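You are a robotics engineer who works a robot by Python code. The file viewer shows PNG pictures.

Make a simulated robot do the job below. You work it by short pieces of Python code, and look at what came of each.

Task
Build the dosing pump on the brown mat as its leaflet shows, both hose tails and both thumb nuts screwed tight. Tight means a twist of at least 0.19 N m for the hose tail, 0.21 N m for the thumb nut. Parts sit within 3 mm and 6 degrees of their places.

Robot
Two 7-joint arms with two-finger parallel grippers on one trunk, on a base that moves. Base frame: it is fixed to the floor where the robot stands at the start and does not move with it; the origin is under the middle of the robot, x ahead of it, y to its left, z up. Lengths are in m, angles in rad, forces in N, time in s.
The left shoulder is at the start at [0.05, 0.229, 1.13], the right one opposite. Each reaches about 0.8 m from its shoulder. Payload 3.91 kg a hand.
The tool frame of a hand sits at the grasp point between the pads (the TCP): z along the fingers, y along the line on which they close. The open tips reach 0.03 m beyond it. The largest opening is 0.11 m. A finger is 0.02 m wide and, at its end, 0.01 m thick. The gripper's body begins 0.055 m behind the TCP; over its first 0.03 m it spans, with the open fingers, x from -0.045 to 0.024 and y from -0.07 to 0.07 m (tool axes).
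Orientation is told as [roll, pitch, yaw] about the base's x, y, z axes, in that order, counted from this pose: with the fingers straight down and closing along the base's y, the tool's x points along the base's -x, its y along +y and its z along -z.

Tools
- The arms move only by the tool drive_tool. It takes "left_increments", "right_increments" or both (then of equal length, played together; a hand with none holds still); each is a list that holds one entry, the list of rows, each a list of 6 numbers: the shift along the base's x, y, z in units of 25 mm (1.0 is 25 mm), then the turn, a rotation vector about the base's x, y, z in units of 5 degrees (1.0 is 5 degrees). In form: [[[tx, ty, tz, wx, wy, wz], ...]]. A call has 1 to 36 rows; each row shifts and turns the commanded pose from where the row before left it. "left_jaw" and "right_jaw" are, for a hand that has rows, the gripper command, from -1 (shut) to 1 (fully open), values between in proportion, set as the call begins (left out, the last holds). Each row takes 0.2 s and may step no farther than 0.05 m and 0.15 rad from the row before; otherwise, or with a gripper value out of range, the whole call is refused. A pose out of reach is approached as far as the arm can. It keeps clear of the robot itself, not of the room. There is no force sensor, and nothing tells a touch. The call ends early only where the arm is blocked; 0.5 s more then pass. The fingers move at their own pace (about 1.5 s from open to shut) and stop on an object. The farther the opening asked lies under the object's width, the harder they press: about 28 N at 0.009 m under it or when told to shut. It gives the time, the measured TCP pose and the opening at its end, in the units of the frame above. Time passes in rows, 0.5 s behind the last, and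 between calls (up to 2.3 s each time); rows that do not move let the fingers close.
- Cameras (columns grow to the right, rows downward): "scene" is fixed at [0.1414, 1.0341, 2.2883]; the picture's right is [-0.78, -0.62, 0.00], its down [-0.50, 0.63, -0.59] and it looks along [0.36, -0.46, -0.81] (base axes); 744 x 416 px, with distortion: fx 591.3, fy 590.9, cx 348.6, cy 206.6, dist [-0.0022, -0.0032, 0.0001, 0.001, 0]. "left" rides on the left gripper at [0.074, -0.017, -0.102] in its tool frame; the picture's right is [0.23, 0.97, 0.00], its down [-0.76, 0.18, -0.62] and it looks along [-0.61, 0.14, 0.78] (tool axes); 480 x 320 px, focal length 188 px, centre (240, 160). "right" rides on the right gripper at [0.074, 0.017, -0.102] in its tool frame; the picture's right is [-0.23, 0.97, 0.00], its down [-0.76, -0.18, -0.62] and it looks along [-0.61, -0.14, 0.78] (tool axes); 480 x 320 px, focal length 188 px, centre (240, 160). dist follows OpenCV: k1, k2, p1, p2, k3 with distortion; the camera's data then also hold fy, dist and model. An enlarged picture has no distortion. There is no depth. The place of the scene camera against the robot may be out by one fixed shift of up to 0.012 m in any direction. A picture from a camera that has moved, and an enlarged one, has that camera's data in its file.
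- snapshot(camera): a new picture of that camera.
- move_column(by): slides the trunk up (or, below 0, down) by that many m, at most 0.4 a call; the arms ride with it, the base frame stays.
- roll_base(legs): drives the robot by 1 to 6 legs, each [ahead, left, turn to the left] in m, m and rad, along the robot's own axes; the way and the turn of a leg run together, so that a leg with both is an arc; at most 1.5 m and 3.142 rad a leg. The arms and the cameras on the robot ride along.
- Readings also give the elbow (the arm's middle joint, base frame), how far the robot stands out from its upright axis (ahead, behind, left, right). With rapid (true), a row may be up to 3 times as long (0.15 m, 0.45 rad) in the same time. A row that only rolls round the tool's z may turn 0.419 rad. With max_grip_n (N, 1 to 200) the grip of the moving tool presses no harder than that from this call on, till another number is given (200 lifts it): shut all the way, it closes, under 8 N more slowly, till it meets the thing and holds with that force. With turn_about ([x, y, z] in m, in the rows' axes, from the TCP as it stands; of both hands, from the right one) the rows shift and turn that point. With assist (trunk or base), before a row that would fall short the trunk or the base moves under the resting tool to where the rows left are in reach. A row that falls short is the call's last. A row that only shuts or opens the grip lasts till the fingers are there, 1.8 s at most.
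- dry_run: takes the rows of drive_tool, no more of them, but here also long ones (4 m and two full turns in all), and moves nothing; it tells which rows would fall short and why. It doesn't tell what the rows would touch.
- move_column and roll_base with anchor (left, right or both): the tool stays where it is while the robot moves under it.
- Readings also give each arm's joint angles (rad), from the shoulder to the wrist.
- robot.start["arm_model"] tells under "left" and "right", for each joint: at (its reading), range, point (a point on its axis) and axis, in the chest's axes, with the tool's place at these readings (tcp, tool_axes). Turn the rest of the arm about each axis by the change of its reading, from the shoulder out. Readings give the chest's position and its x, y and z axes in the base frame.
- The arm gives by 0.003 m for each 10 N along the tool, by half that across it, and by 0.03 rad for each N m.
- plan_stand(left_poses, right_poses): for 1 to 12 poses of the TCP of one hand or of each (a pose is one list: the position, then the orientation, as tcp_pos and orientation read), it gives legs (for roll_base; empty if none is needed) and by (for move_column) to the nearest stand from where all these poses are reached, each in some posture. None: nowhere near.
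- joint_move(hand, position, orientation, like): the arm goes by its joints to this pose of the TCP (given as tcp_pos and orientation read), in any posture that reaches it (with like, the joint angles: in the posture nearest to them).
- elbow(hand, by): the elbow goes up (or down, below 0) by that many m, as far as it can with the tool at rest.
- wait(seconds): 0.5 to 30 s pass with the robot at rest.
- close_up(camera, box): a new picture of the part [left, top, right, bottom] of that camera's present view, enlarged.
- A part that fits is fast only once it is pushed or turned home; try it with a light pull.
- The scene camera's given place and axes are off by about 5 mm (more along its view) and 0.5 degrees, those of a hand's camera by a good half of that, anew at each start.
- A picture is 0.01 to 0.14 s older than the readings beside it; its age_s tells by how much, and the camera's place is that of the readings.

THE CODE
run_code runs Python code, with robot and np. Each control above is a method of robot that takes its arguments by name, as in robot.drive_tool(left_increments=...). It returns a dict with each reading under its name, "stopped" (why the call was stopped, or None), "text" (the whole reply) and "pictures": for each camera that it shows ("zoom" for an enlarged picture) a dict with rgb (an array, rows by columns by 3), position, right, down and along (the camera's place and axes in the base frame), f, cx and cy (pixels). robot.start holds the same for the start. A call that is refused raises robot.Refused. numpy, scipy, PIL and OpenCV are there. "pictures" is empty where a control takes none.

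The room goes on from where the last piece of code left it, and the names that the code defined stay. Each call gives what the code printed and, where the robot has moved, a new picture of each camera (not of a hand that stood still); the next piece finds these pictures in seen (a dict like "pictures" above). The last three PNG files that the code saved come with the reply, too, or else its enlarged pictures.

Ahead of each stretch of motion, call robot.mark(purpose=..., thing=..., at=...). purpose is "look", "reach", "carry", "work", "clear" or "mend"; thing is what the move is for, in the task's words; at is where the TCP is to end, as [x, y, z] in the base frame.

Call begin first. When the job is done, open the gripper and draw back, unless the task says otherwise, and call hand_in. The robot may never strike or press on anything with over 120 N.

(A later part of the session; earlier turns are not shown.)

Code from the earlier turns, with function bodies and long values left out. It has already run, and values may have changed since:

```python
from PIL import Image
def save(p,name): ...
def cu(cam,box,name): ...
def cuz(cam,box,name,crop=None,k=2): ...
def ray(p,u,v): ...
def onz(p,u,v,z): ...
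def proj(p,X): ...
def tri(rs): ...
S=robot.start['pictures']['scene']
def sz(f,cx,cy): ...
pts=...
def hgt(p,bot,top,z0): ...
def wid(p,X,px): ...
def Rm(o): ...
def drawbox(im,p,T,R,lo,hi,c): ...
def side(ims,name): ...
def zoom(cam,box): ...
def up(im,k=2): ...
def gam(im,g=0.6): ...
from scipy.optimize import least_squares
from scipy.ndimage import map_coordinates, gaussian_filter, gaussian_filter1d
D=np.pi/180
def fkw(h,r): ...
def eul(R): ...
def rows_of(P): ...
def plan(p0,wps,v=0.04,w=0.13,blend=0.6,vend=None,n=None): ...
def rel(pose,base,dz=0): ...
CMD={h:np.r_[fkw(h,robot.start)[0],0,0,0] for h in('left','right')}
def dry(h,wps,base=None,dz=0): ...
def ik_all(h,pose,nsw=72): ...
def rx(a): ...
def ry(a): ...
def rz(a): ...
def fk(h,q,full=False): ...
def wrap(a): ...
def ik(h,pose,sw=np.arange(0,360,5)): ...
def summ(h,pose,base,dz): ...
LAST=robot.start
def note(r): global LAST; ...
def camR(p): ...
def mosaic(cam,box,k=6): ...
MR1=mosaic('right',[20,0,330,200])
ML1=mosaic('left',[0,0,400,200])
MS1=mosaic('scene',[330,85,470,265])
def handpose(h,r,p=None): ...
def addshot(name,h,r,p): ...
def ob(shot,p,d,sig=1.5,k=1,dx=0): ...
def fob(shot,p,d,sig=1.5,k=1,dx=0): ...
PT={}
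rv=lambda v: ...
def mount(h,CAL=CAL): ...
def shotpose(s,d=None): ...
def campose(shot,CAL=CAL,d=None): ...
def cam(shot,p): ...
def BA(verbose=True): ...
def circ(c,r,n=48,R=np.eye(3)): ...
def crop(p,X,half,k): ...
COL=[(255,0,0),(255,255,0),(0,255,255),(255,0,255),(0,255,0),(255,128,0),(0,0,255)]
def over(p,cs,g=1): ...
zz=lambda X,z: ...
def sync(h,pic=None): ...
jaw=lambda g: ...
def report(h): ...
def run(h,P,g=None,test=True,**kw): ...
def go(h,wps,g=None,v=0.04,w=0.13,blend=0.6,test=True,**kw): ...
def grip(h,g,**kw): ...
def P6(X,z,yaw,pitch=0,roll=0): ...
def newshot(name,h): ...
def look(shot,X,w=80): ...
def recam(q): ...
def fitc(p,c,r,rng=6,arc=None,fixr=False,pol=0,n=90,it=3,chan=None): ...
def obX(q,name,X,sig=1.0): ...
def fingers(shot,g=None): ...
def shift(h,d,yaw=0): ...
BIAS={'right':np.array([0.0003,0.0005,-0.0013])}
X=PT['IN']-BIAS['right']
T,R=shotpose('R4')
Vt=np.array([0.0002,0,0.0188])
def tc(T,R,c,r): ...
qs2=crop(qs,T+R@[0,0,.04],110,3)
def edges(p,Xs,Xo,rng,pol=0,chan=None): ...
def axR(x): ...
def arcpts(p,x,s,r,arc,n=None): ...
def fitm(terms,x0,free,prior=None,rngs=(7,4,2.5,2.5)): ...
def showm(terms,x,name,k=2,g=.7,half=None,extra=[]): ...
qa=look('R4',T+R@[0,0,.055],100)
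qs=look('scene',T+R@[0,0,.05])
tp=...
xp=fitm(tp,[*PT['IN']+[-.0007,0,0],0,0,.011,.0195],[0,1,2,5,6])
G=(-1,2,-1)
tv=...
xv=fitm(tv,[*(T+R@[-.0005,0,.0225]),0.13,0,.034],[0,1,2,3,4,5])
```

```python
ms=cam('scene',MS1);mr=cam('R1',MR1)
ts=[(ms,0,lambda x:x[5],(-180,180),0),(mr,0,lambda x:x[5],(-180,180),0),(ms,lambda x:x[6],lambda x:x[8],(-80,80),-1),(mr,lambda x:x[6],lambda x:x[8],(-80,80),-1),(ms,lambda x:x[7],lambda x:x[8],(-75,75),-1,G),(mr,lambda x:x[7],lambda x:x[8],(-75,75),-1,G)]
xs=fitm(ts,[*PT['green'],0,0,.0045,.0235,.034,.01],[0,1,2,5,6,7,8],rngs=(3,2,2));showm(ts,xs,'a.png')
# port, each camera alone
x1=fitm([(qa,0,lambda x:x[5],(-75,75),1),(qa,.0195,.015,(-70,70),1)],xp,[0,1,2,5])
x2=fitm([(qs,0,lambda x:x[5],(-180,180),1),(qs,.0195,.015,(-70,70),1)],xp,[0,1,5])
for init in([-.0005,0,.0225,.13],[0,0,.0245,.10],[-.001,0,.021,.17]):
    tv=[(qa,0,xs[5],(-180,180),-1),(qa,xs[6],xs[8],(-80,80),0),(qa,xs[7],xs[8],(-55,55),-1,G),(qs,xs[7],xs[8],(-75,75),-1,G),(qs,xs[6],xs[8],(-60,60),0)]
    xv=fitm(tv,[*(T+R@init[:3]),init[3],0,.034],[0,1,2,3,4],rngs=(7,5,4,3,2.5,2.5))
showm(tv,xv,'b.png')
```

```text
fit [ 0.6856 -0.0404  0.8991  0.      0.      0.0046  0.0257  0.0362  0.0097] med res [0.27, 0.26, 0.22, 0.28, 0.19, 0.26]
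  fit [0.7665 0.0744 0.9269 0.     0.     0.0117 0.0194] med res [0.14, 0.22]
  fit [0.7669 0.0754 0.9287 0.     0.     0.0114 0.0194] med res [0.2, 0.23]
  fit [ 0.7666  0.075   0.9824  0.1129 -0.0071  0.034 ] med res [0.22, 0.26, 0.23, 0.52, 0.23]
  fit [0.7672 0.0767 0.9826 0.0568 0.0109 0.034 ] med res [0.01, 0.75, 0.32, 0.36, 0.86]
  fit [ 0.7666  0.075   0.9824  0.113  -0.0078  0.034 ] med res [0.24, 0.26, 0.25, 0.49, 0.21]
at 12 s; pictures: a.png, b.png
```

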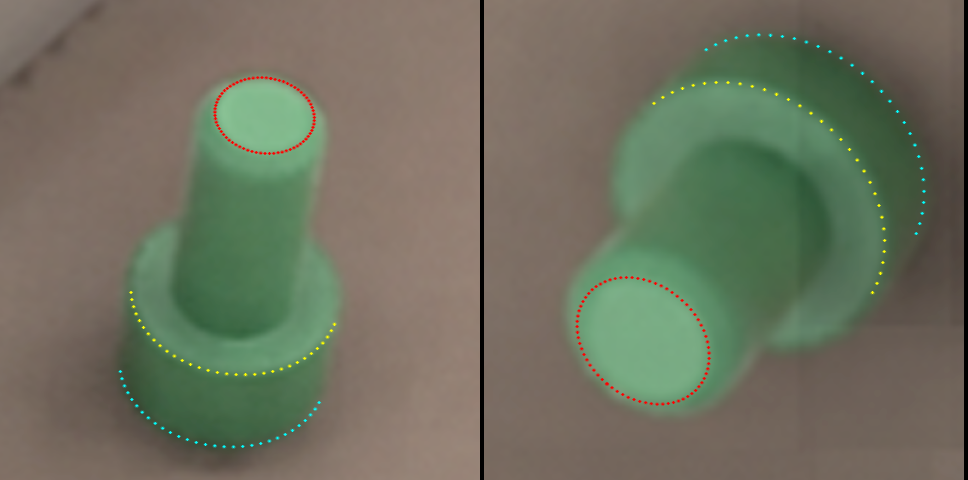

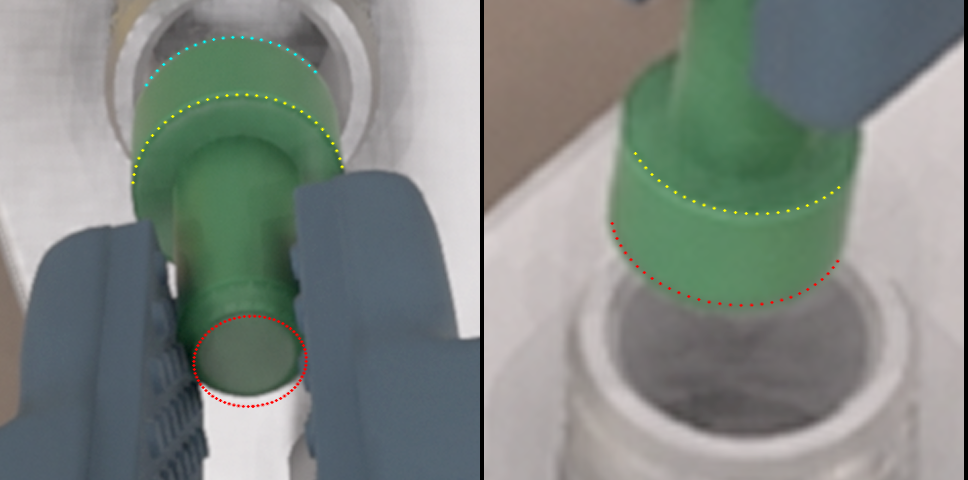

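```python
tv=[(qa,0,lambda x:x[5],(-180,180),1,G),(qa,.0255,lambda x:x[6],(-85,85),0),(qa,.036,lambda x:x[6],(-55,55),-1,G),(qs,.036,lambda x:x[6],(-80,80),-1,G),(qs,.0255,lambda x:x[6],(-60,60),0)]
xv=fitm(tv,[.7666,.0748,.9815,.125,0,.0042,.01],[0,1,2,3,4,5,6],rngs=(4,3,2.5,2.5));showm(tv,xv,'b.png')
foot=xv[:3]-axR(xv)[:,2]*.036;print('foot',foot.round(4),'top in tool',(R.T@(xv[:3]-T)*1e3).round(1))
def place(h,T,R,Xnow,Xgoal,dR=np.eye(3)):
    """command pose that takes a point riding with the tool from Xnow to Xgoal, turning by dR"""
    Tn=np.array(Xgoal)+dR@(T-Xnow);e=eul(dR@Rm(CMD[h][3:]));e[2]=CMD[h][5]+wrap(e[2]-CMD[h][5])
    return np.r_[CMD[h][:3]+Tn-T,e]
port=np.array([.7666,.0746,.9275])
pg=place('right',T,R,foot,port+[0,0,.004],axR(xv).T);print(pg.round(4),CMD['right'].round(4))
```

```text
fit [ 0.7667  0.0759  0.9823  0.0823 -0.0064  0.0038  0.0097] med res [0.35, 1.0, 0.28, 0.4, 0.78]
foot [0.7669 0.0789 0.9464] top in tool [ 1.4  0.  20.4]
[ 7.6700e-01  7.4300e-02  9.8730e-01  8.0000e-04 -8.2500e-02 -1.6581e+00] [ 0.767   0.074   1.002   0.      0.     -1.6581]
at 12 s; pictures: b.png
```

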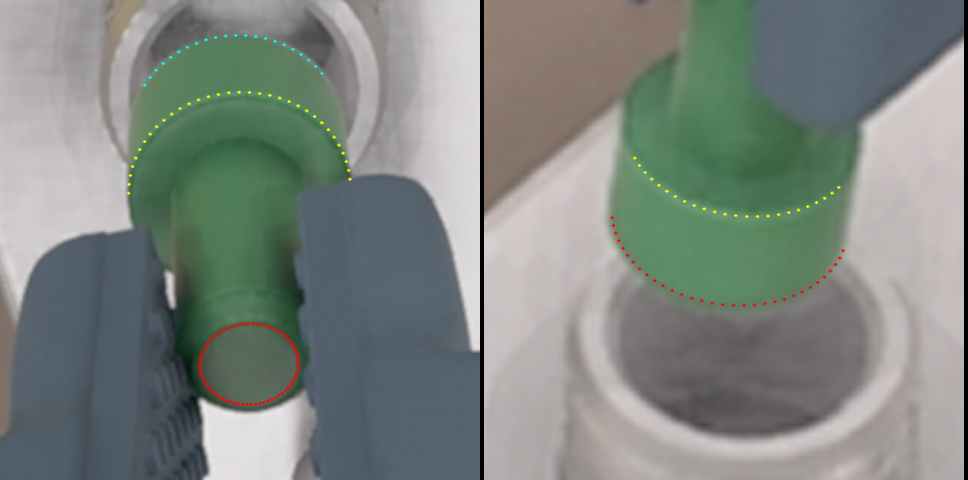

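```python
dR=rv([-.095,0.006,0]);footT=R.T@(foot-T);axT=R.T@dR.T
pg=place('right',T,R,foot,port+[0,0,.004],dR)
r=go('right',[pg],v=.015,blend=.4)
newshot('R5','right');T,R=shotpose('R5');ft=T+R@footT;print(ft.round(4))
qa=look('R5',ft,80);qs=look('scene',ft)
cs=[(ft,.0099),(ft+[0,0,.0105],.0099),(port,.0116),(port-[0,0,.0195],.015)]
side([up(over(qa,cs,.7),1.5),over(crop(qs,ft,60,4),cs,.7)],'a.png')
```

```text
3 rows right t 13.2 stopped None T [0.7657 0.076  0.9871] err mm [-1.3  1.  -0.2] rot err mrad [-0.2  0.4 -1. ] gap 0.0104 q [1.62, 0.541, -1.801, 1.618, -1.578, 1.452, -0.407] chest [0.2823, 0.2186, 1.2285]
[0.7659 0.0743 0.9303]
at 13 s; pictures: scene, right, a.png
```

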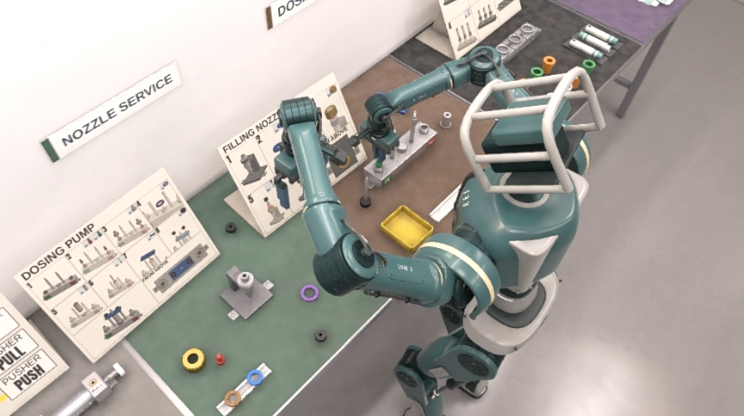

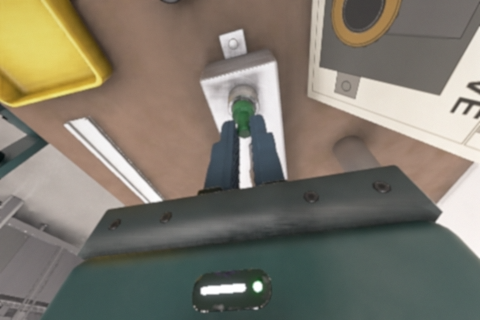

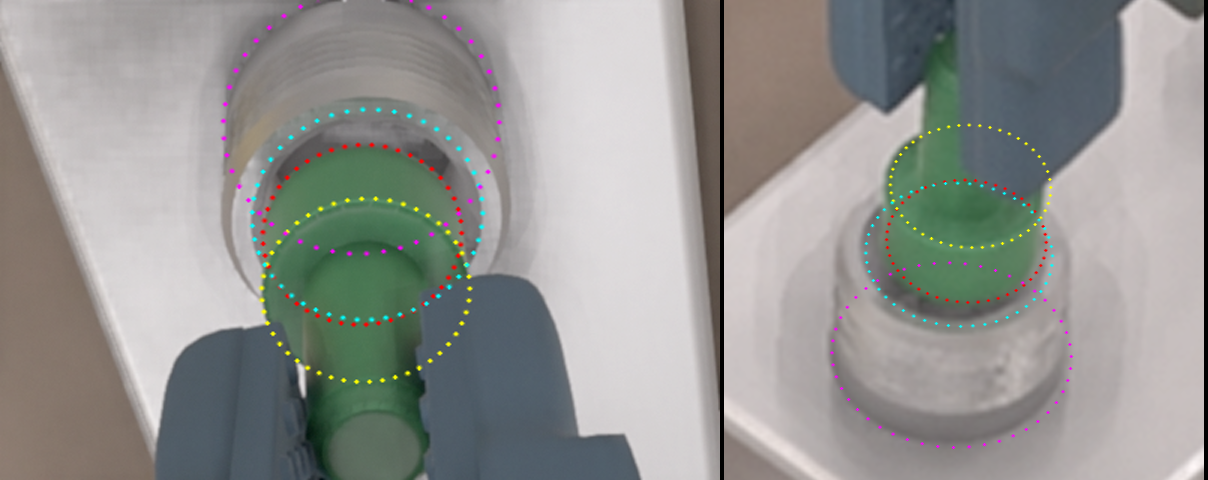

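```python
r=go('right',[shift('right',[0.0003,0.0002,-.0235])],v=.008,blend=.4)
newshot('R6','right');T,R=shotpose('R6');ft=T+R@footT;print(ft.round(4))
qa=look('R6',port,80);qs=look('scene',port)
cs=[(ft+[0,0,.0105],.0099),(ft+[0,0,.036],.004),(port,.0116),(port-[0,0,.0195],.015)]
side([up(over(qa,cs,.7),1.5),over(crop(qs,port,60,4),cs,.7)],'a.png')
```

```text
5 rows right t 14.3 stopped None T [0.7665 0.0759 0.9671] err mm [-0.8  0.7  3.3] rot err mrad [-2.  -3.6 -2.8] gap 0.0104 q [1.583, 0.531, -1.815, 1.599, -1.611, 1.419, -0.407] chest [0.281, 0.2181, 1.2288]
[0.7668 0.075  0.9109]
at 14 s; pictures: scene, right, a.png
```

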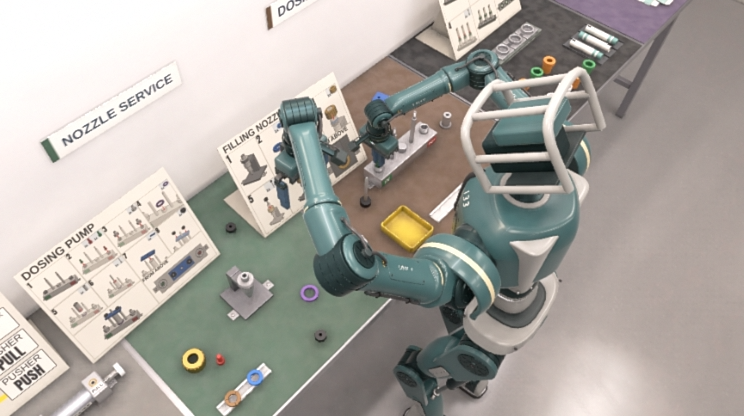

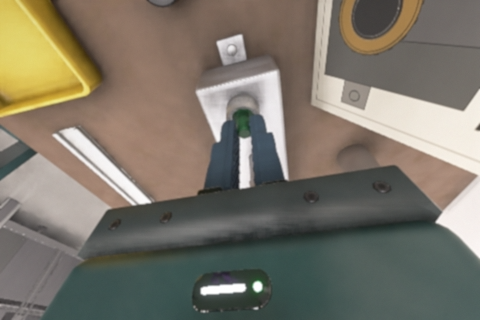

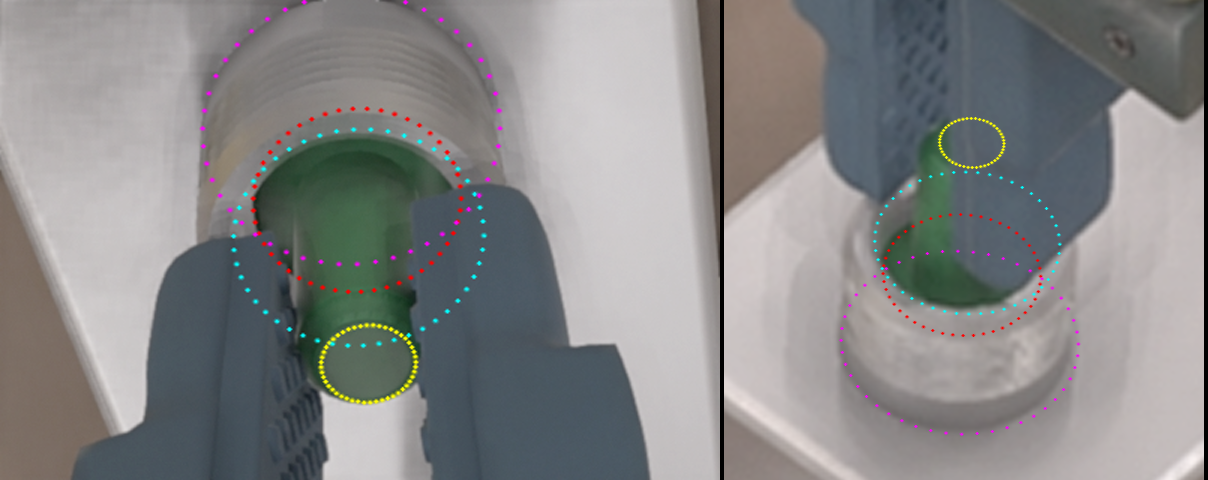

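```python
ml=cam('L1',ML1);ims=[]
for p,hf in((ml,70),(mr,45)):
    x=fitm([(p,0,lambda x:x[5],(-180,180),-1),(p,lambda x:x[6],.015,(-70,70),1)],[*PT['IN'],0,0,.0133,.0195],[0,1,5,6],rngs=(3,2,2))
    q=crop(p,x[:3]-[0,0,.006],hf,300/hf)
    ims.append(over(q,[(x[:3],.0116)]+[arcpts(p,x,s,.0106,(110,250)) for s in(.001,.014,.017,.020)],.6))
side(ims,'a.png')
```

```text
fit [0.7674 0.0743 0.9274 0.     0.     0.0136 0.0196] med res [0.13, 0.25]
  fit [0.7676 0.0745 0.9274 0.     0.     0.0136 0.0192] med res [0.02, 0.21]
at 14 s; pictures: a.png
```

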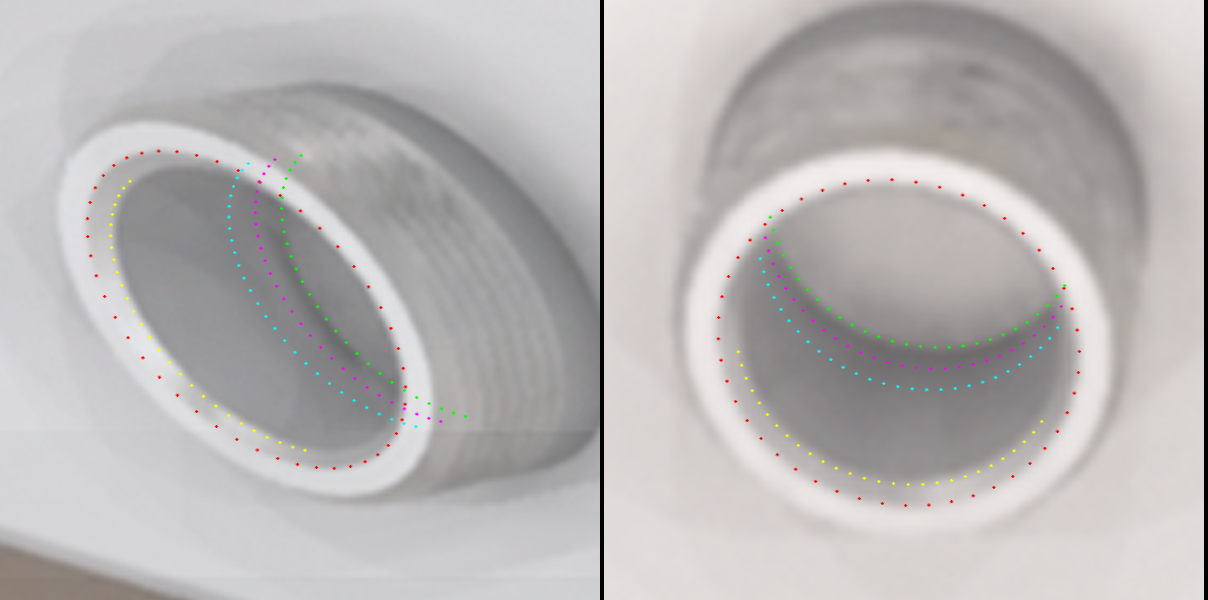

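```python
def boxim(shot,boxes,X=[0,0,-.07],k=2,half=200,q=None):
    T,R=shotpose(shot)
    if q is None: q=look('scene',T+R@np.array(X))
    q=crop(q,T+R@np.array(X),half,k);im=np.ascontiguousarray(gam(q['rgb'],.7))
    for i,(lo,hi) in enumerate(boxes): drawbox(im,q,T,R,lo,hi,COL[i%7])
    return im
bx=[([-.024,-.06,-.12],[.024,.06,-.055]),([-.045,-.025,-.125],[-.024,.025,-.08]),([.06,0,-.13],[.1,.035,-.09])]
a=boxim('R6',bx,k=1.8);b=boxim('R1',bx,k=1.8,q=cam('scene',MS1))
side([a,b],'a.png')
```

```text
at 14 s; pictures: a.png
```

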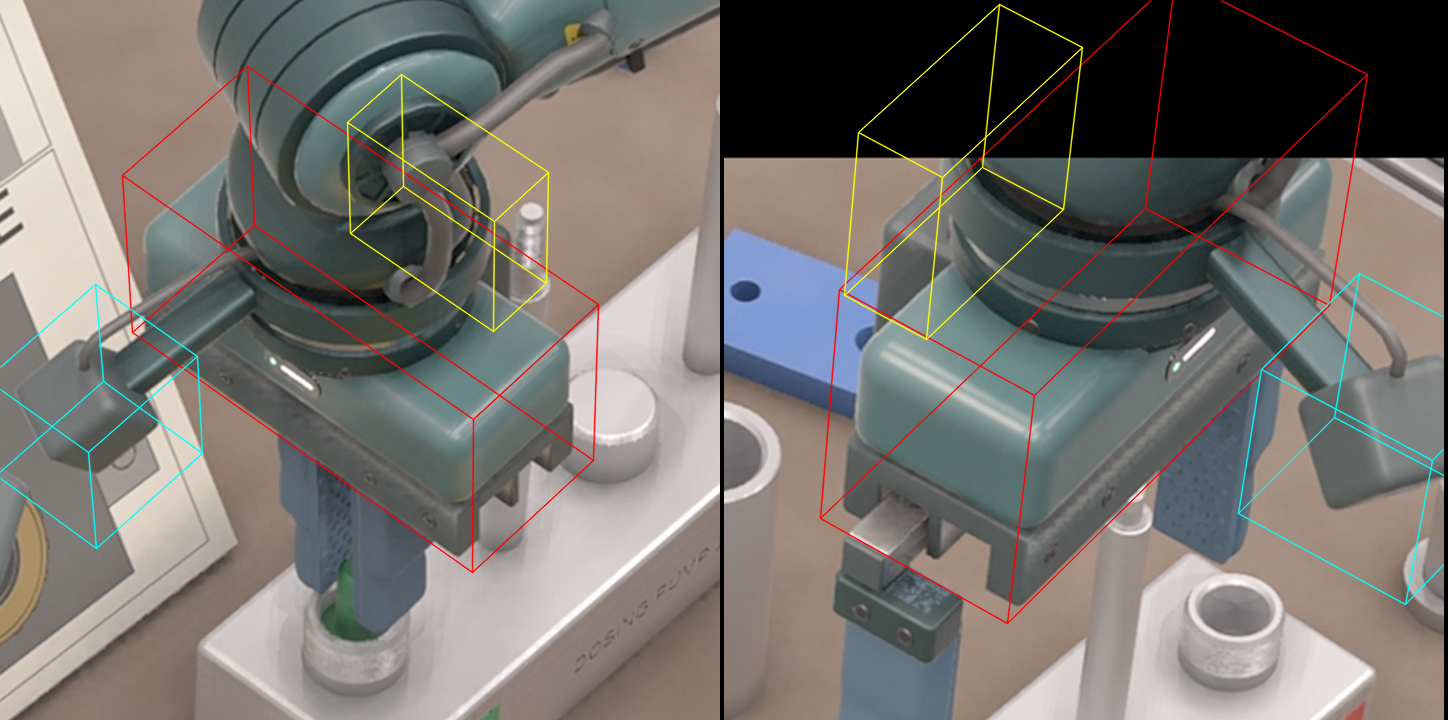

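```python
def go(h,wps,g=None,v=0.04,w=0.13,blend=0.6,test=True,first=False,**kw):
    P=plan(CMD[h],wps,v,w,blend)
    if first: P=np.vstack([P[:1],P])
    return run(h,P,g,test,**kw)
obX(qa,'IN',port+[0.0003,0.0004,0],3)
robot.mark(purpose='clear',thing='green valve',at=[0.767,0.076,1.02])
r=go('right',[P6(CMD['right'],1.02,-95,-3)],g=0.044,v=.03,blend=.5,first=True)
robot.mark(purpose='reach',thing='hose tail',at=[0.518,-0.2455,0.916])
r=go('right',[P6([.69,.04],1.06,-90),P6(PT['tailB']+[.01,.01,0],1.03,-45),P6(PT['tailB'],0.965,-40)])
newshot('R7','right');T,R=shotpose('R7')
qa=look('R7',PT['tailB']-[0,0,.015],100);qs=look('scene',port)
X=PT['tailB']
side([up(over(qa,[(X,.0095),(X-[0,0,.025],.02),(X-[0,0,.041],.02),fingers('R7')],.8),1.5),over(crop(qs,port,60,4),[(zz(port,.944),.004),(port,.0116)],.7)],'a.png')
```

```text
5 rows right t 16.1 stopped None T [0.7667 0.0764 1.0194] err mm [-0.6  1.1 -0.6] rot err mrad [-3.3 -0.7 -0.5] gap 0.0445 q [1.658, 0.571, -1.747, 1.635, -1.529, 1.487, -0.426] chest [0.2819, 0.218, 1.2267]
15 rows right t 19.6 stopped None T [ 0.5186 -0.2448  0.9632] err mm [-0.6  0.6 -1.8] rot err mrad [1.2 3.8 3.9] gap 0.0445 q [1.635, 1.967, -1.89, 2.215, -1.747, 1.381, -2.178] chest [0.282, 0.2179, 1.227]
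at 20 s; pictures: scene, right, a.png
```

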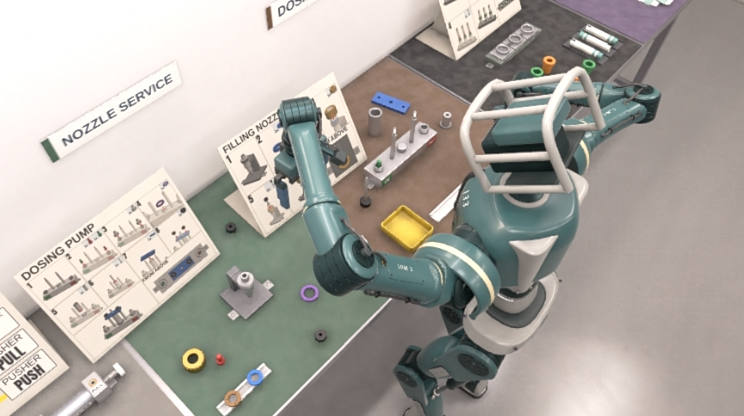

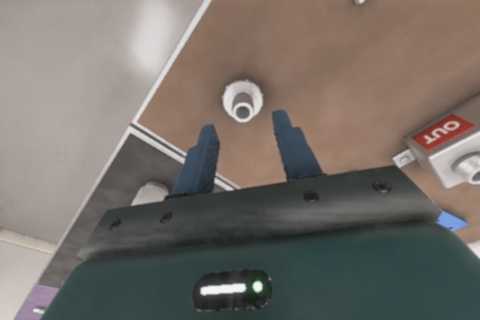

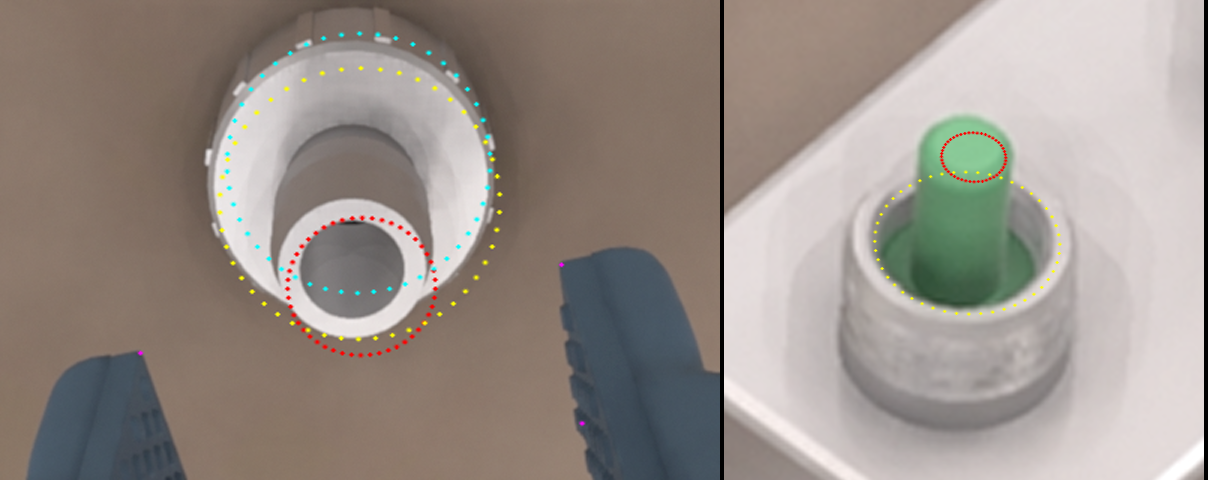

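```python
tt=[(qa,0,lambda x:x[5],(-180,180),1),(qa,0,lambda x:x[6],(-100,100),-1),(qa,lambda x:x[7],lambda x:x[8],(-60,60),1)]
x0=onz(qa,352/1.5,268/1.5,PT['tailB'][2])
xt=fitm(tt,[*x0,0,0,.007,.0095,.025,.0105],[0,1,5,6,7,8],rngs=(4,3,2));showm(tt,xt,'a.png')
obX(qa,'tailB',xt[:3]);fob('R7',qa,{(1,-1):(141,352),(1,1):(561,263)},2,1.5)
qo=look('R7',PT['OUT']-[0,0,.005],80)
side([up(over(qo,[(PT['OUT'],.0135),(zz(PT['OUT'],.908),.015)]),1.5)],'b.png')
sd=BA()
for n in('tailB','IN','OUT'): print(n,PT[n].round(4),(sd[n]*1e3).round(1))
T,R=shotpose('R7');print('true-cmd',((T-CMD['right'][:3])*1e3).round(1),'in tool',(R.T@(PT['tailB']-T)*1e3).round(1))
```

```text
fit [ 0.5167 -0.2442  0.9065  0.      0.      0.0067  0.0094  0.0257  0.0098] med res [0.0, 0.24, 0.22]
rms 0.4
left [-4.  -0.4  2.7 -2.7 -0.8  1. ] +- [0.4 0.3 1.  1.9 1.4 1.3]
right [-0.5 -3.3 -1.  -3.5 -0.9 -4.3] +- [0.5 0.3 1.  1.9 1.6 1.4]
scene [-0.8 -4.8 -6.  -1.7  6.4 -3.1] +- [3.4 3.2 4.1 2.5 2.1 1.6]
fin [-0.2  0.8 -0.3] +- [0.1 0.2 0.9]
tailB [ 0.5177 -0.2448  0.9059] [0.6 0.7 1.3]
IN [0.7668 0.0744 0.9266] [0.5 0.7 1.5]
OUT [ 0.7475 -0.1396  0.9266] [0.9 1.1 1.5]
true-cmd [ 0.1  0.8 -0.6] in tool [ 1.  -1.  58.6]
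at 20 s; pictures: a.png, b.png
```

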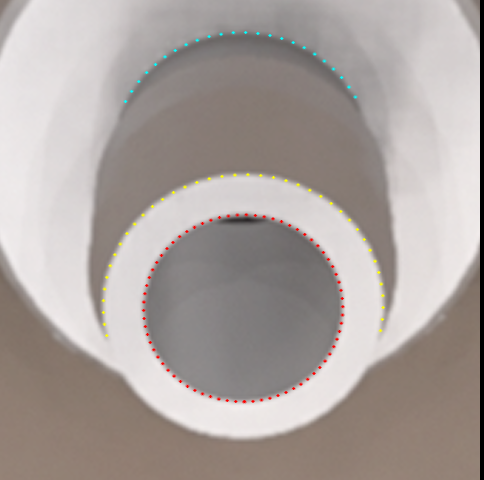

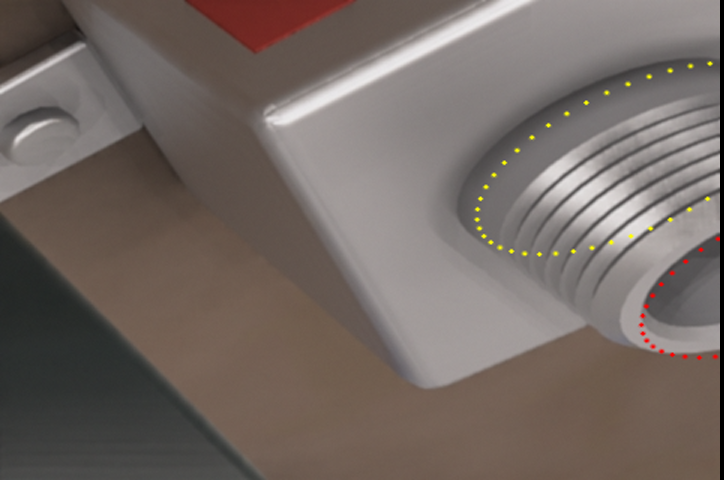

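```python
d=PT['tailB']+[0,0,.007]-T;print(d)
r=go('right',[shift('right',d)],v=0.025,blend=0.4)
r=grip('right',0.0)
newshot('R8','right');T8,R8=shotpose('R8');q8=look('R8',T8+R8@[0,0,.025],100)
robot.mark(purpose='carry',thing='hose tail',at=[0.7475,-0.1396,0.975])
r=go('right',[P6(CMD['right'],0.97,-40),P6([.58,-.21],1.07,-40)])
newshot('R9','right');T,R=shotpose('R9');q9=look('R9',T+R@[0,0,.025],100)
f=lambda T,R:[tc(T,R,[0,0,.007],.0067),tc(T,R,[0,0,.007+.026],.02),tc(T,R,[0,0,.007+.041],.02)]
side([up(over(q8,f(T8,R8),.8),1.5),up(over(q9,f(T,R),.8),1.5)],'a.png')
```

```text
[-1.61400189e-03 -9.32469035e-05 -5.15617942e-02]
4 rows right t 20.9 stopped None T [ 0.5165 -0.2441  0.9115] err mm [-1.1  1.5 -1.9] rot err mrad [ 0.4  2.6 -0.8] gap 0.0445 q [1.593, 1.908, -2.053, 2.159, -1.845, 1.199, -2.138] chest [0.2819, 0.2179, 1.2271]
1 rows right t 21.6 stopped None T [ 0.5167 -0.2439  0.9114] err mm [-0.9  1.6 -2.1] rot err mrad [ 1.6  1.1 -0.8] gap 0.02 q [1.593, 1.908, -2.053, 2.159, -1.845, 1.197, -2.138] chest [0.2819, 0.2179, 1.2271]
7 rows right t 23.5 stopped None T [ 0.5811 -0.2075  1.0695] err mm [ 1.1  2.5 -0.5] rot err mrad [ 2.1  0.8 -0.4] gap 0.0199 q [1.744, 1.731, -1.614, 2.178, -1.518, 1.691, -1.993] chest [0.2842, 0.2186, 1.2289]
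at 23 s; pictures: scene, right, a.png
```

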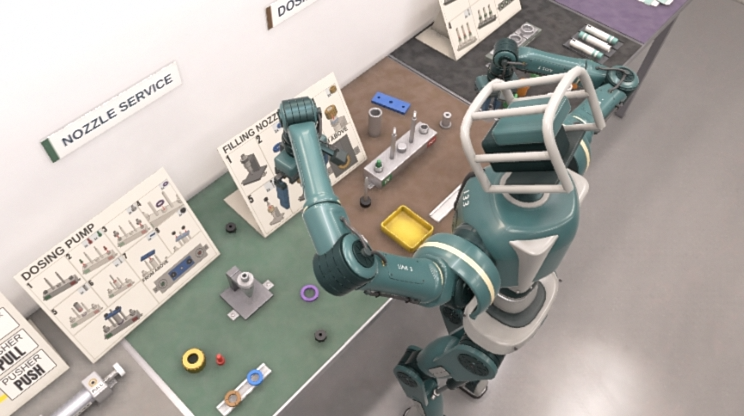

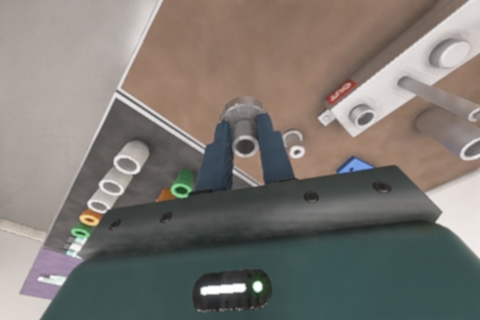

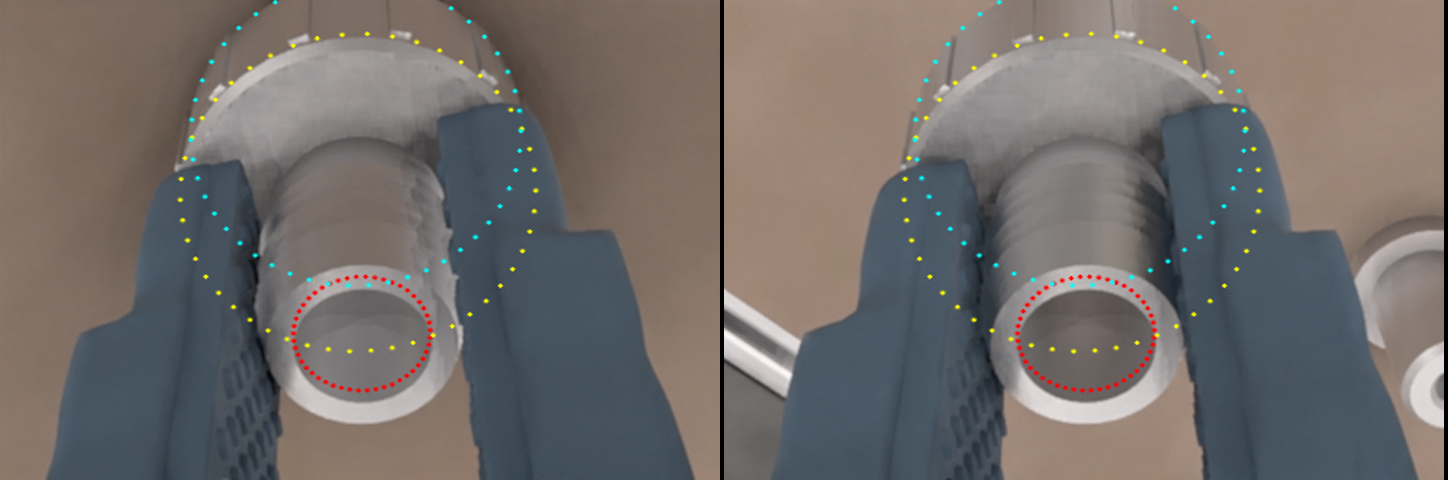

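```python
def tochest(pose):
    C=np.array(LAST['chest axes']).T;p=C.T@(np.array(pose[:3])-LAST['chest position']);return np.r_[p,eul(C.T@Rm(pose[3:]))]
def toworld(p): return np.array(LAST['chest position'])+np.array(LAST['chest axes']).T@p
tgt=P6(PT['red'],0.965,60);q0=np.array(LAST['left_joint angles'])
for sw,b1,b2,q,mg in ik('left',tochest(tgt),np.arange(40,150,10)):
    if b1==0 and b2==1:
        ts=np.linspace(0,1,21);Ps=np.array([toworld(fk('left',q0+(q-q0)*t)[0]) for t in ts]);Es=np.array([toworld(fk('left',q0+(q-q0)*t,True)[2]) for t in ts])
        a,b=Ps[0],Ps[-1];u=(b-a)/np.linalg.norm(b-a);dv=np.linalg.norm((Ps-a)-np.outer((Ps-a)@u,u),axis=1)
        print(sw,q.round(2),'dev',dv.max().round(3),'minz',Ps[:,2].min().round(3),'mid',Ps[10].round(2),Ps[15].round(2),'elbow minz',Es[:,2].min().round(2))
```

```text
40 [ 0.53  0.88  0.05  1.24 -2.4   1.91 -2.4 ] dev 0.207 minz 0.965 mid [0.66 0.82 1.23] [0.66 0.86 1.08] elbow minz 1.07
50 [ 0.54  0.98 -0.1   1.24 -2.24  1.83 -2.33] dev 0.196 minz 0.965 mid [0.66 0.81 1.22] [0.66 0.85 1.08] elbow minz 1.09
60 [ 0.57  1.08 -0.27  1.24 -2.08  1.75 -2.27] dev 0.187 minz 0.965 mid [0.66 0.8  1.22] [0.67 0.84 1.08] elbow minz 1.11
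70 [ 0.66  1.17 -0.49  1.24 -1.94  1.66 -2.22] dev 0.181 minz 0.965 mid [0.66 0.8  1.21] [0.67 0.84 1.08] elbow minz 1.14
80 [ 0.83  1.25 -0.79  1.24 -1.8   1.56 -2.19] dev 0.181 minz 0.965 mid [0.66 0.8  1.21] [0.67 0.83 1.07] elbow minz 1.16
90 [ 1.11  1.3  -1.21  1.24 -1.65  1.46 -2.18] dev 0.185 minz 0.965 mid [0.65 0.81 1.2 ] [0.66 0.83 1.05] elbow minz 1.19
100 [ 1.5   1.31 -1.72  1.24 -1.51  1.35 -2.18] dev 0.19 minz 0.965 mid [0.63 0.82 1.17] [0.66 0.82 1.03] elbow minz 1.21
110 [ 1.84  1.28 -2.19  1.24 -1.37  1.25 -2.19] dev 0.188 minz 0.96 mid [0.62 0.82 1.14] [0.66 0.79 1.  ] elbow minz 1.22
120 [ 2.05  1.2  -2.54  1.24 -1.22  1.15 -2.22] dev 0.179 minz 0.948 mid [0.63 0.8  1.11] [0.68 0.76 0.97] elbow minz 1.22
at 23 s; pictures: none, as the robot has not moved
```

```python
tgt=P6(PT['red'],0.975,60)
like=[s[3] for s in ik('left',tochest(tgt),[80]) if s[1]==0 and s[2]==1][0]
robot.mark(purpose='reach',thing='red valve',at=[0.721,0.786,0.916])
r=note(robot.joint_move(hand='left',position=[float(x) for x in tgt[:3]],orientation=[float(x) for x in tgt[3:]],like=[float(x) for x in like]));CMD['left']=tgt.copy();report('left')
newshot('L2','left');T,R=shotpose('L2');X=PT['red']
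qa=look('L2',X-[0,0,.015],80);qb=look('L2',PT['yel'],100)
side([up(over(qa,[(X,.0042),(X-[0,0,.0255],.0098),(X-[0,0,.036],.0098)],.8),1.5),up(over(qb,[(PT['yel'],.014)],.8),1.5)],'a.png')
```

```text
left t 26.8 stopped None T [0.7233 0.7876 0.9749] err mm [ 1.2  1.  -0.1] rot err mrad [-1.8  3.7  4.8] gap 0.1102 q [0.857, 1.246, -0.799, 1.227, -1.796, 1.58, -2.194] chest [0.2831, 0.2188, 1.2311]
at 27 s; pictures: scene, left, a.png
```

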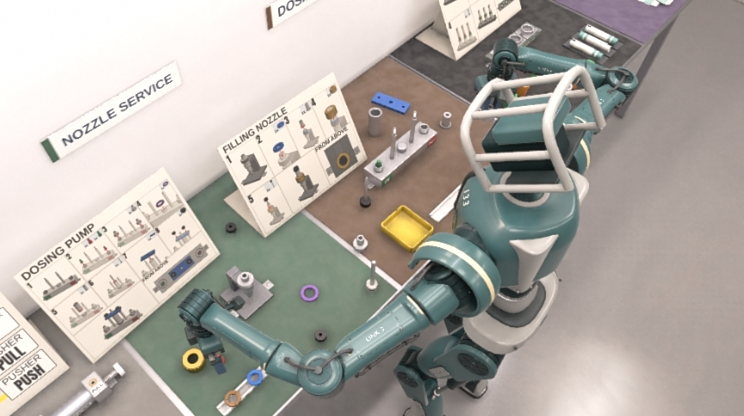

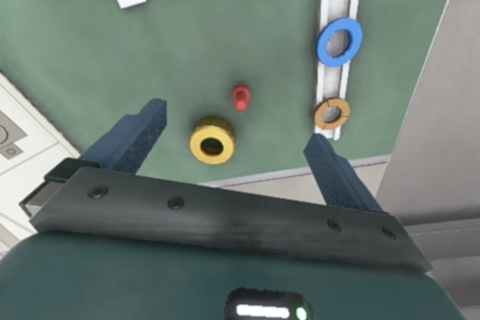

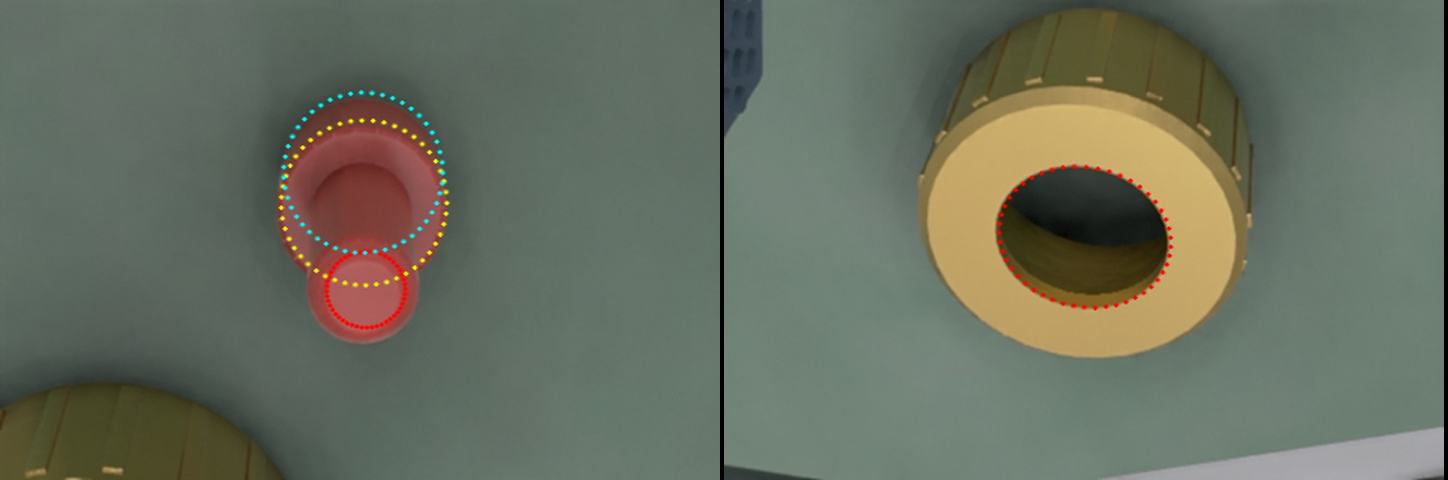

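```python
ob('L2',qa,dict(red=(363,294)),1.2,1.5);ob('L2',qb,dict(yel=(1083,237)),1.5,1.5,724)
sd=BA(False);print(PT['red'].round(4))
T,R=shotpose('L2');d=PT['red']+[0,0,.0155]-T;print(d)
r=go('left',[shift('left',d)],g=0.034,v=0.016,blend=0.5)
newshot('L3','left');T,R=shotpose('L3');qa=look('L3',T+R@[0,0,.03],100);X=PT['red']
side([up(over(qa,[(X,.0042),(X-[0,0,.024],.0098),(X-[0,0,.035],.0098),fingers('L3')],.7),1.5)],'a.png')
print((R.T@(X-T)*1e3).round(1))
```

```text
[0.7225 0.787  0.9005]
[-0.00046556 -0.0001003  -0.05914292]
6 rows left t 28.3 stopped None T [0.721  0.7881 0.9147] err mm [-0.7  1.6 -1.1] rot err mrad [-1.2  3.9  4.8] gap 0.0344 q [0.764, 1.201, -0.831, 1.162, -1.801, 1.442, -2.217] chest [0.2831, 0.2188, 1.2311]
[ 0.1 -1.8 14. ]
at 28 s; pictures: scene, left, a.png
```

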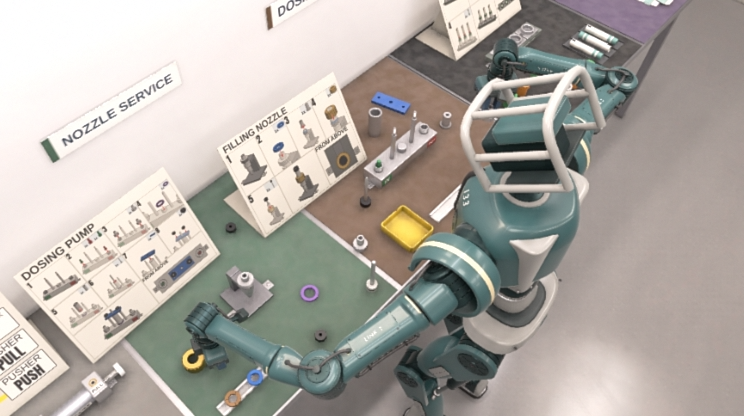

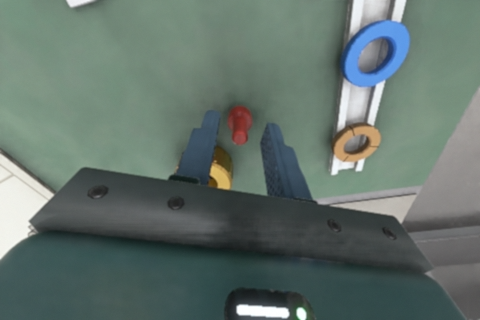

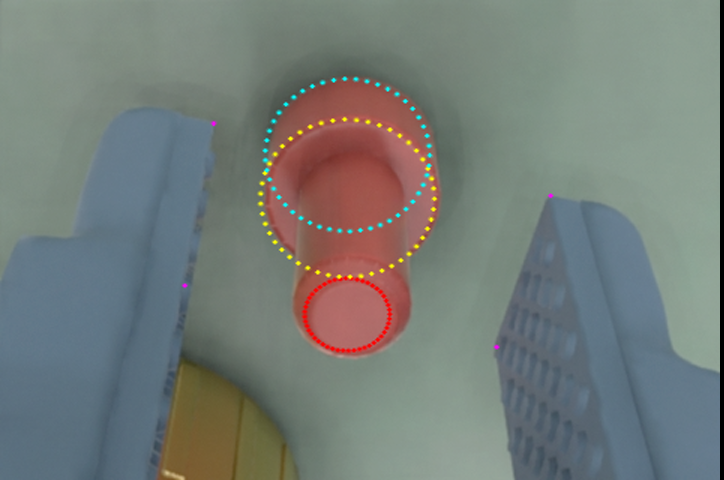

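```python
ob('L3',qa,dict(red=(352,314)),1.2,1.5);fob('L3',qa,{(1,-1):(213,123),(1,1):(551,196),(-1,1):(497,347)},2,1.5)
r=grip('left',0.0)
robot.mark(purpose='carry',thing='red valve',at=[0.7475,-0.1396,0.96])
r=go('left',[P6(CMD['left'],1.0,60),P6([.67,.70],1.13,68),P6([.66,.45],1.14,80)],v=[.03,.04,.04])
newshot('L4','left');T,R=shotpose('L4');qa=look('L4',T+R@[0,0,.03],100)
side([up(over(qa,[tc(T,R,[0,0,.014],.0042),tc(T,R,[0,0,.038],.0098),tc(T,R,[0,0,.049],.0098),fingers('L4')],.7),1.5)],'a.png')
sd=BA(False);SCN=cam('scene',S);zt=0.865
for k in('table edge1','table edge2','table e3','plate'): print(k,onz(SCN,*pts[k][:2],zt+pts[k][2]).round(3))
def marg(h,pose,base,dz=0.1):
    so=[s for s in ik(h,rel(pose,np.array(base),dz+1.13),np.arange(40,140,10)) if s[1]==0 and s[2]==1]
    return round(max([s[4] for s in so]),2) if so else None
keys=[('left',P6(PT['OUT'],.96,85)),('left',P6(PT['OUT'],1.1,85)),('left',P6(PT['plunger'],1.0,45)),('left',P6(PT['tailA'],.915,140)),('left',P6(PT['nut1'],.89,85)),('left',P6(PT['nut2'],.89,40,-30)),('right',P6([.92,-.205],.895,9)),('right',P6(PT['OUT'],.965,-150))]
for b in[(.30,.0,0),(.30,.03,0),(.30,.03,-.09),(.32,.03,-.09),(.31,.06,-.09),(.33,.05,-.09)]:
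    print(b,[marg(h,p,b) for h,p in keys])
```

```text
1 rows left t 29.1 stopped None T [0.7212 0.7878 0.9144] err mm [-0.5  1.2 -1.4] rot err mrad [-1.   4.   4.9] gap 0.0105 q [0.764, 1.199, -0.831, 1.162, -1.803, 1.442, -2.215] chest [0.2831, 0.2188, 1.2311]
16 rows left t 32.7 stopped None T [0.6611 0.4491 1.1409] err mm [ 1.1 -0.9  0.9] rot err mrad [-0.4 -2.9  1.1] gap 0.0105 q [1.639, 1.005, -1.297, 2.082, -1.374, 1.838, -0.635] chest [0.2837, 0.2184, 1.2302]
table edge1 [0.49  0.337 0.865]
table edge2 [0.528 0.802 0.865]
table e3 [ 0.429 -0.34   0.865]
plate [ 0.923 -0.211  0.87 ]
(0.3, 0.0, 0) [np.float64(0.18), np.float64(0.18), np.float64(0.13), np.float64(0.43), np.float64(0.47), None, np.float64(0.1), np.float64(0.68)]
(0.3, 0.03, 0) [np.float64(0.06), np.float64(0.06), np.float64(0.06), np.float64(0.4), np.float64(0.44), np.float64(0.22), np.float64(0.05), np.float64(0.69)]
(0.3, 0.03, -0.09) [np.float64(0.2), np.float64(0.2), np.float64(0.02), np.float64(0.34), np.float64(0.41), np.float64(0.58), None, np.float64(0.68)]
(0.32, 0.03, -0.09) [np.float64(0.22), np.float64(0.22), None, np.float64(0.27), np.float64(0.36), np.float64(0.79), np.float64(0.05), np.float64(0.69)]
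(0.31, 0.06, -0.09) [np.float64(0.09), np.float64(0.1), None, np.float64(0.29), np.float64(0.38), np.float64(0.78), None, np.float64(0.68)]
(0.33, 0.05, -0.09) [np.float64(0.15), np.float64(0.16), None, np.float64(0.22), np.float64(0.33), np.float64(0.78), np.float64(0.07), np.float64(0.66)]
at 33 s; pictures: scene, left, a.png
```

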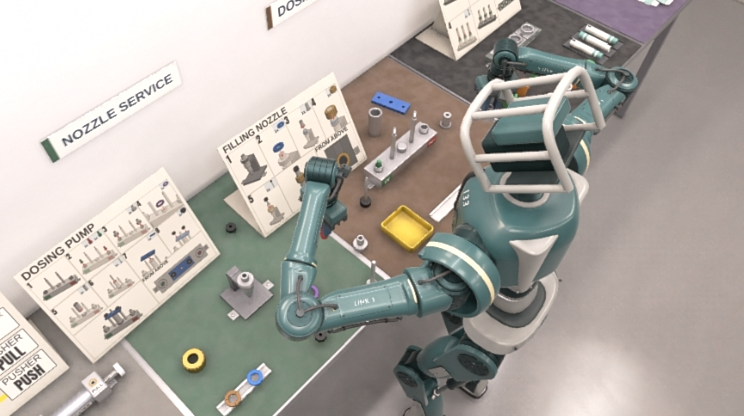

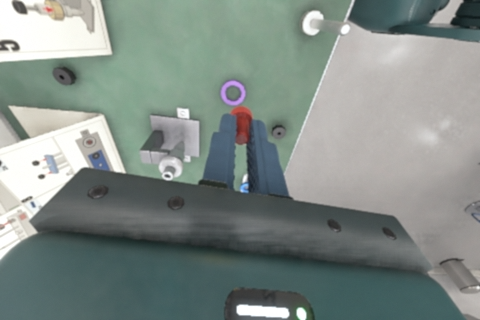

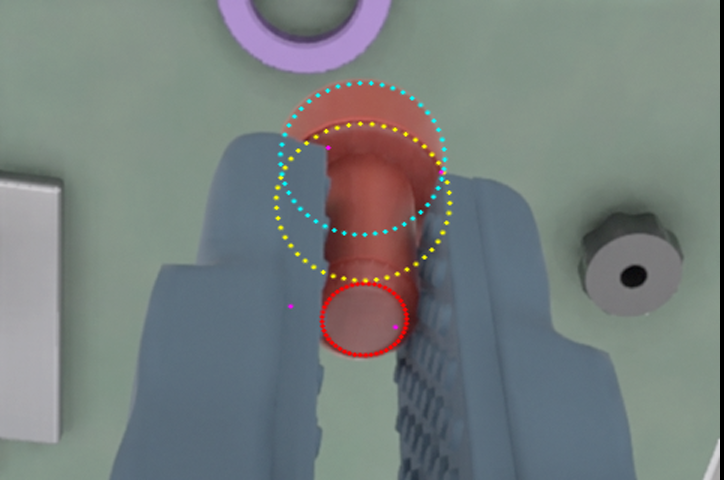

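```python
ML4=mosaic('left',[0,0,370,190],k=4);ML4['shot']='L4';q=cam('L4',ML4)
im=over(q,[(PT['ring'],.016),(PT['nut1'],.004),(PT['nut2'],.004),(PT['plunger'],.004),np.array([PT[k] for k in('FNbl','DPbr','nt1','nt2','noz','DPred','DPc')])],.8)
Image.fromarray(im).save('a.png')
for b in[(.32,.0,0),(.32,-.02,0),(.315,.0,-.03),(.33,.0,0),(.31,-.01,0.03)]:
    print(b,[marg(h,p,b) for h,p in keys])
```

```text
(0.32, 0.0, 0) [np.float64(0.2), np.float64(0.21), np.float64(0.07), np.float64(0.36), np.float64(0.42), np.float64(0.46), np.float64(0.21), np.float64(0.65)]
(0.32, -0.02, 0) [np.float64(0.27), np.float64(0.28), np.float64(0.12), np.float64(0.37), np.float64(0.43), np.float64(0.3), np.float64(0.24), np.float64(0.67)]
(0.315, 0.0, -0.03) [np.float64(0.24), np.float64(0.24), np.float64(0.07), np.float64(0.35), np.float64(0.42), np.float64(0.48), np.float64(0.15), np.float64(0.69)]
(0.33, 0.0, 0) [np.float64(0.21), np.float64(0.22), np.float64(0.04), np.float64(0.32), np.float64(0.41), np.float64(0.6), np.float64(0.25), np.float64(0.61)]
(0.31, -0.01, 0.03) [np.float64(0.19), np.float64(0.19), np.float64(0.14), np.float64(0.42), np.float64(0.51), None, np.float64(0.21), np.float64(0.67)]
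at 33 s; pictures: a.png
```

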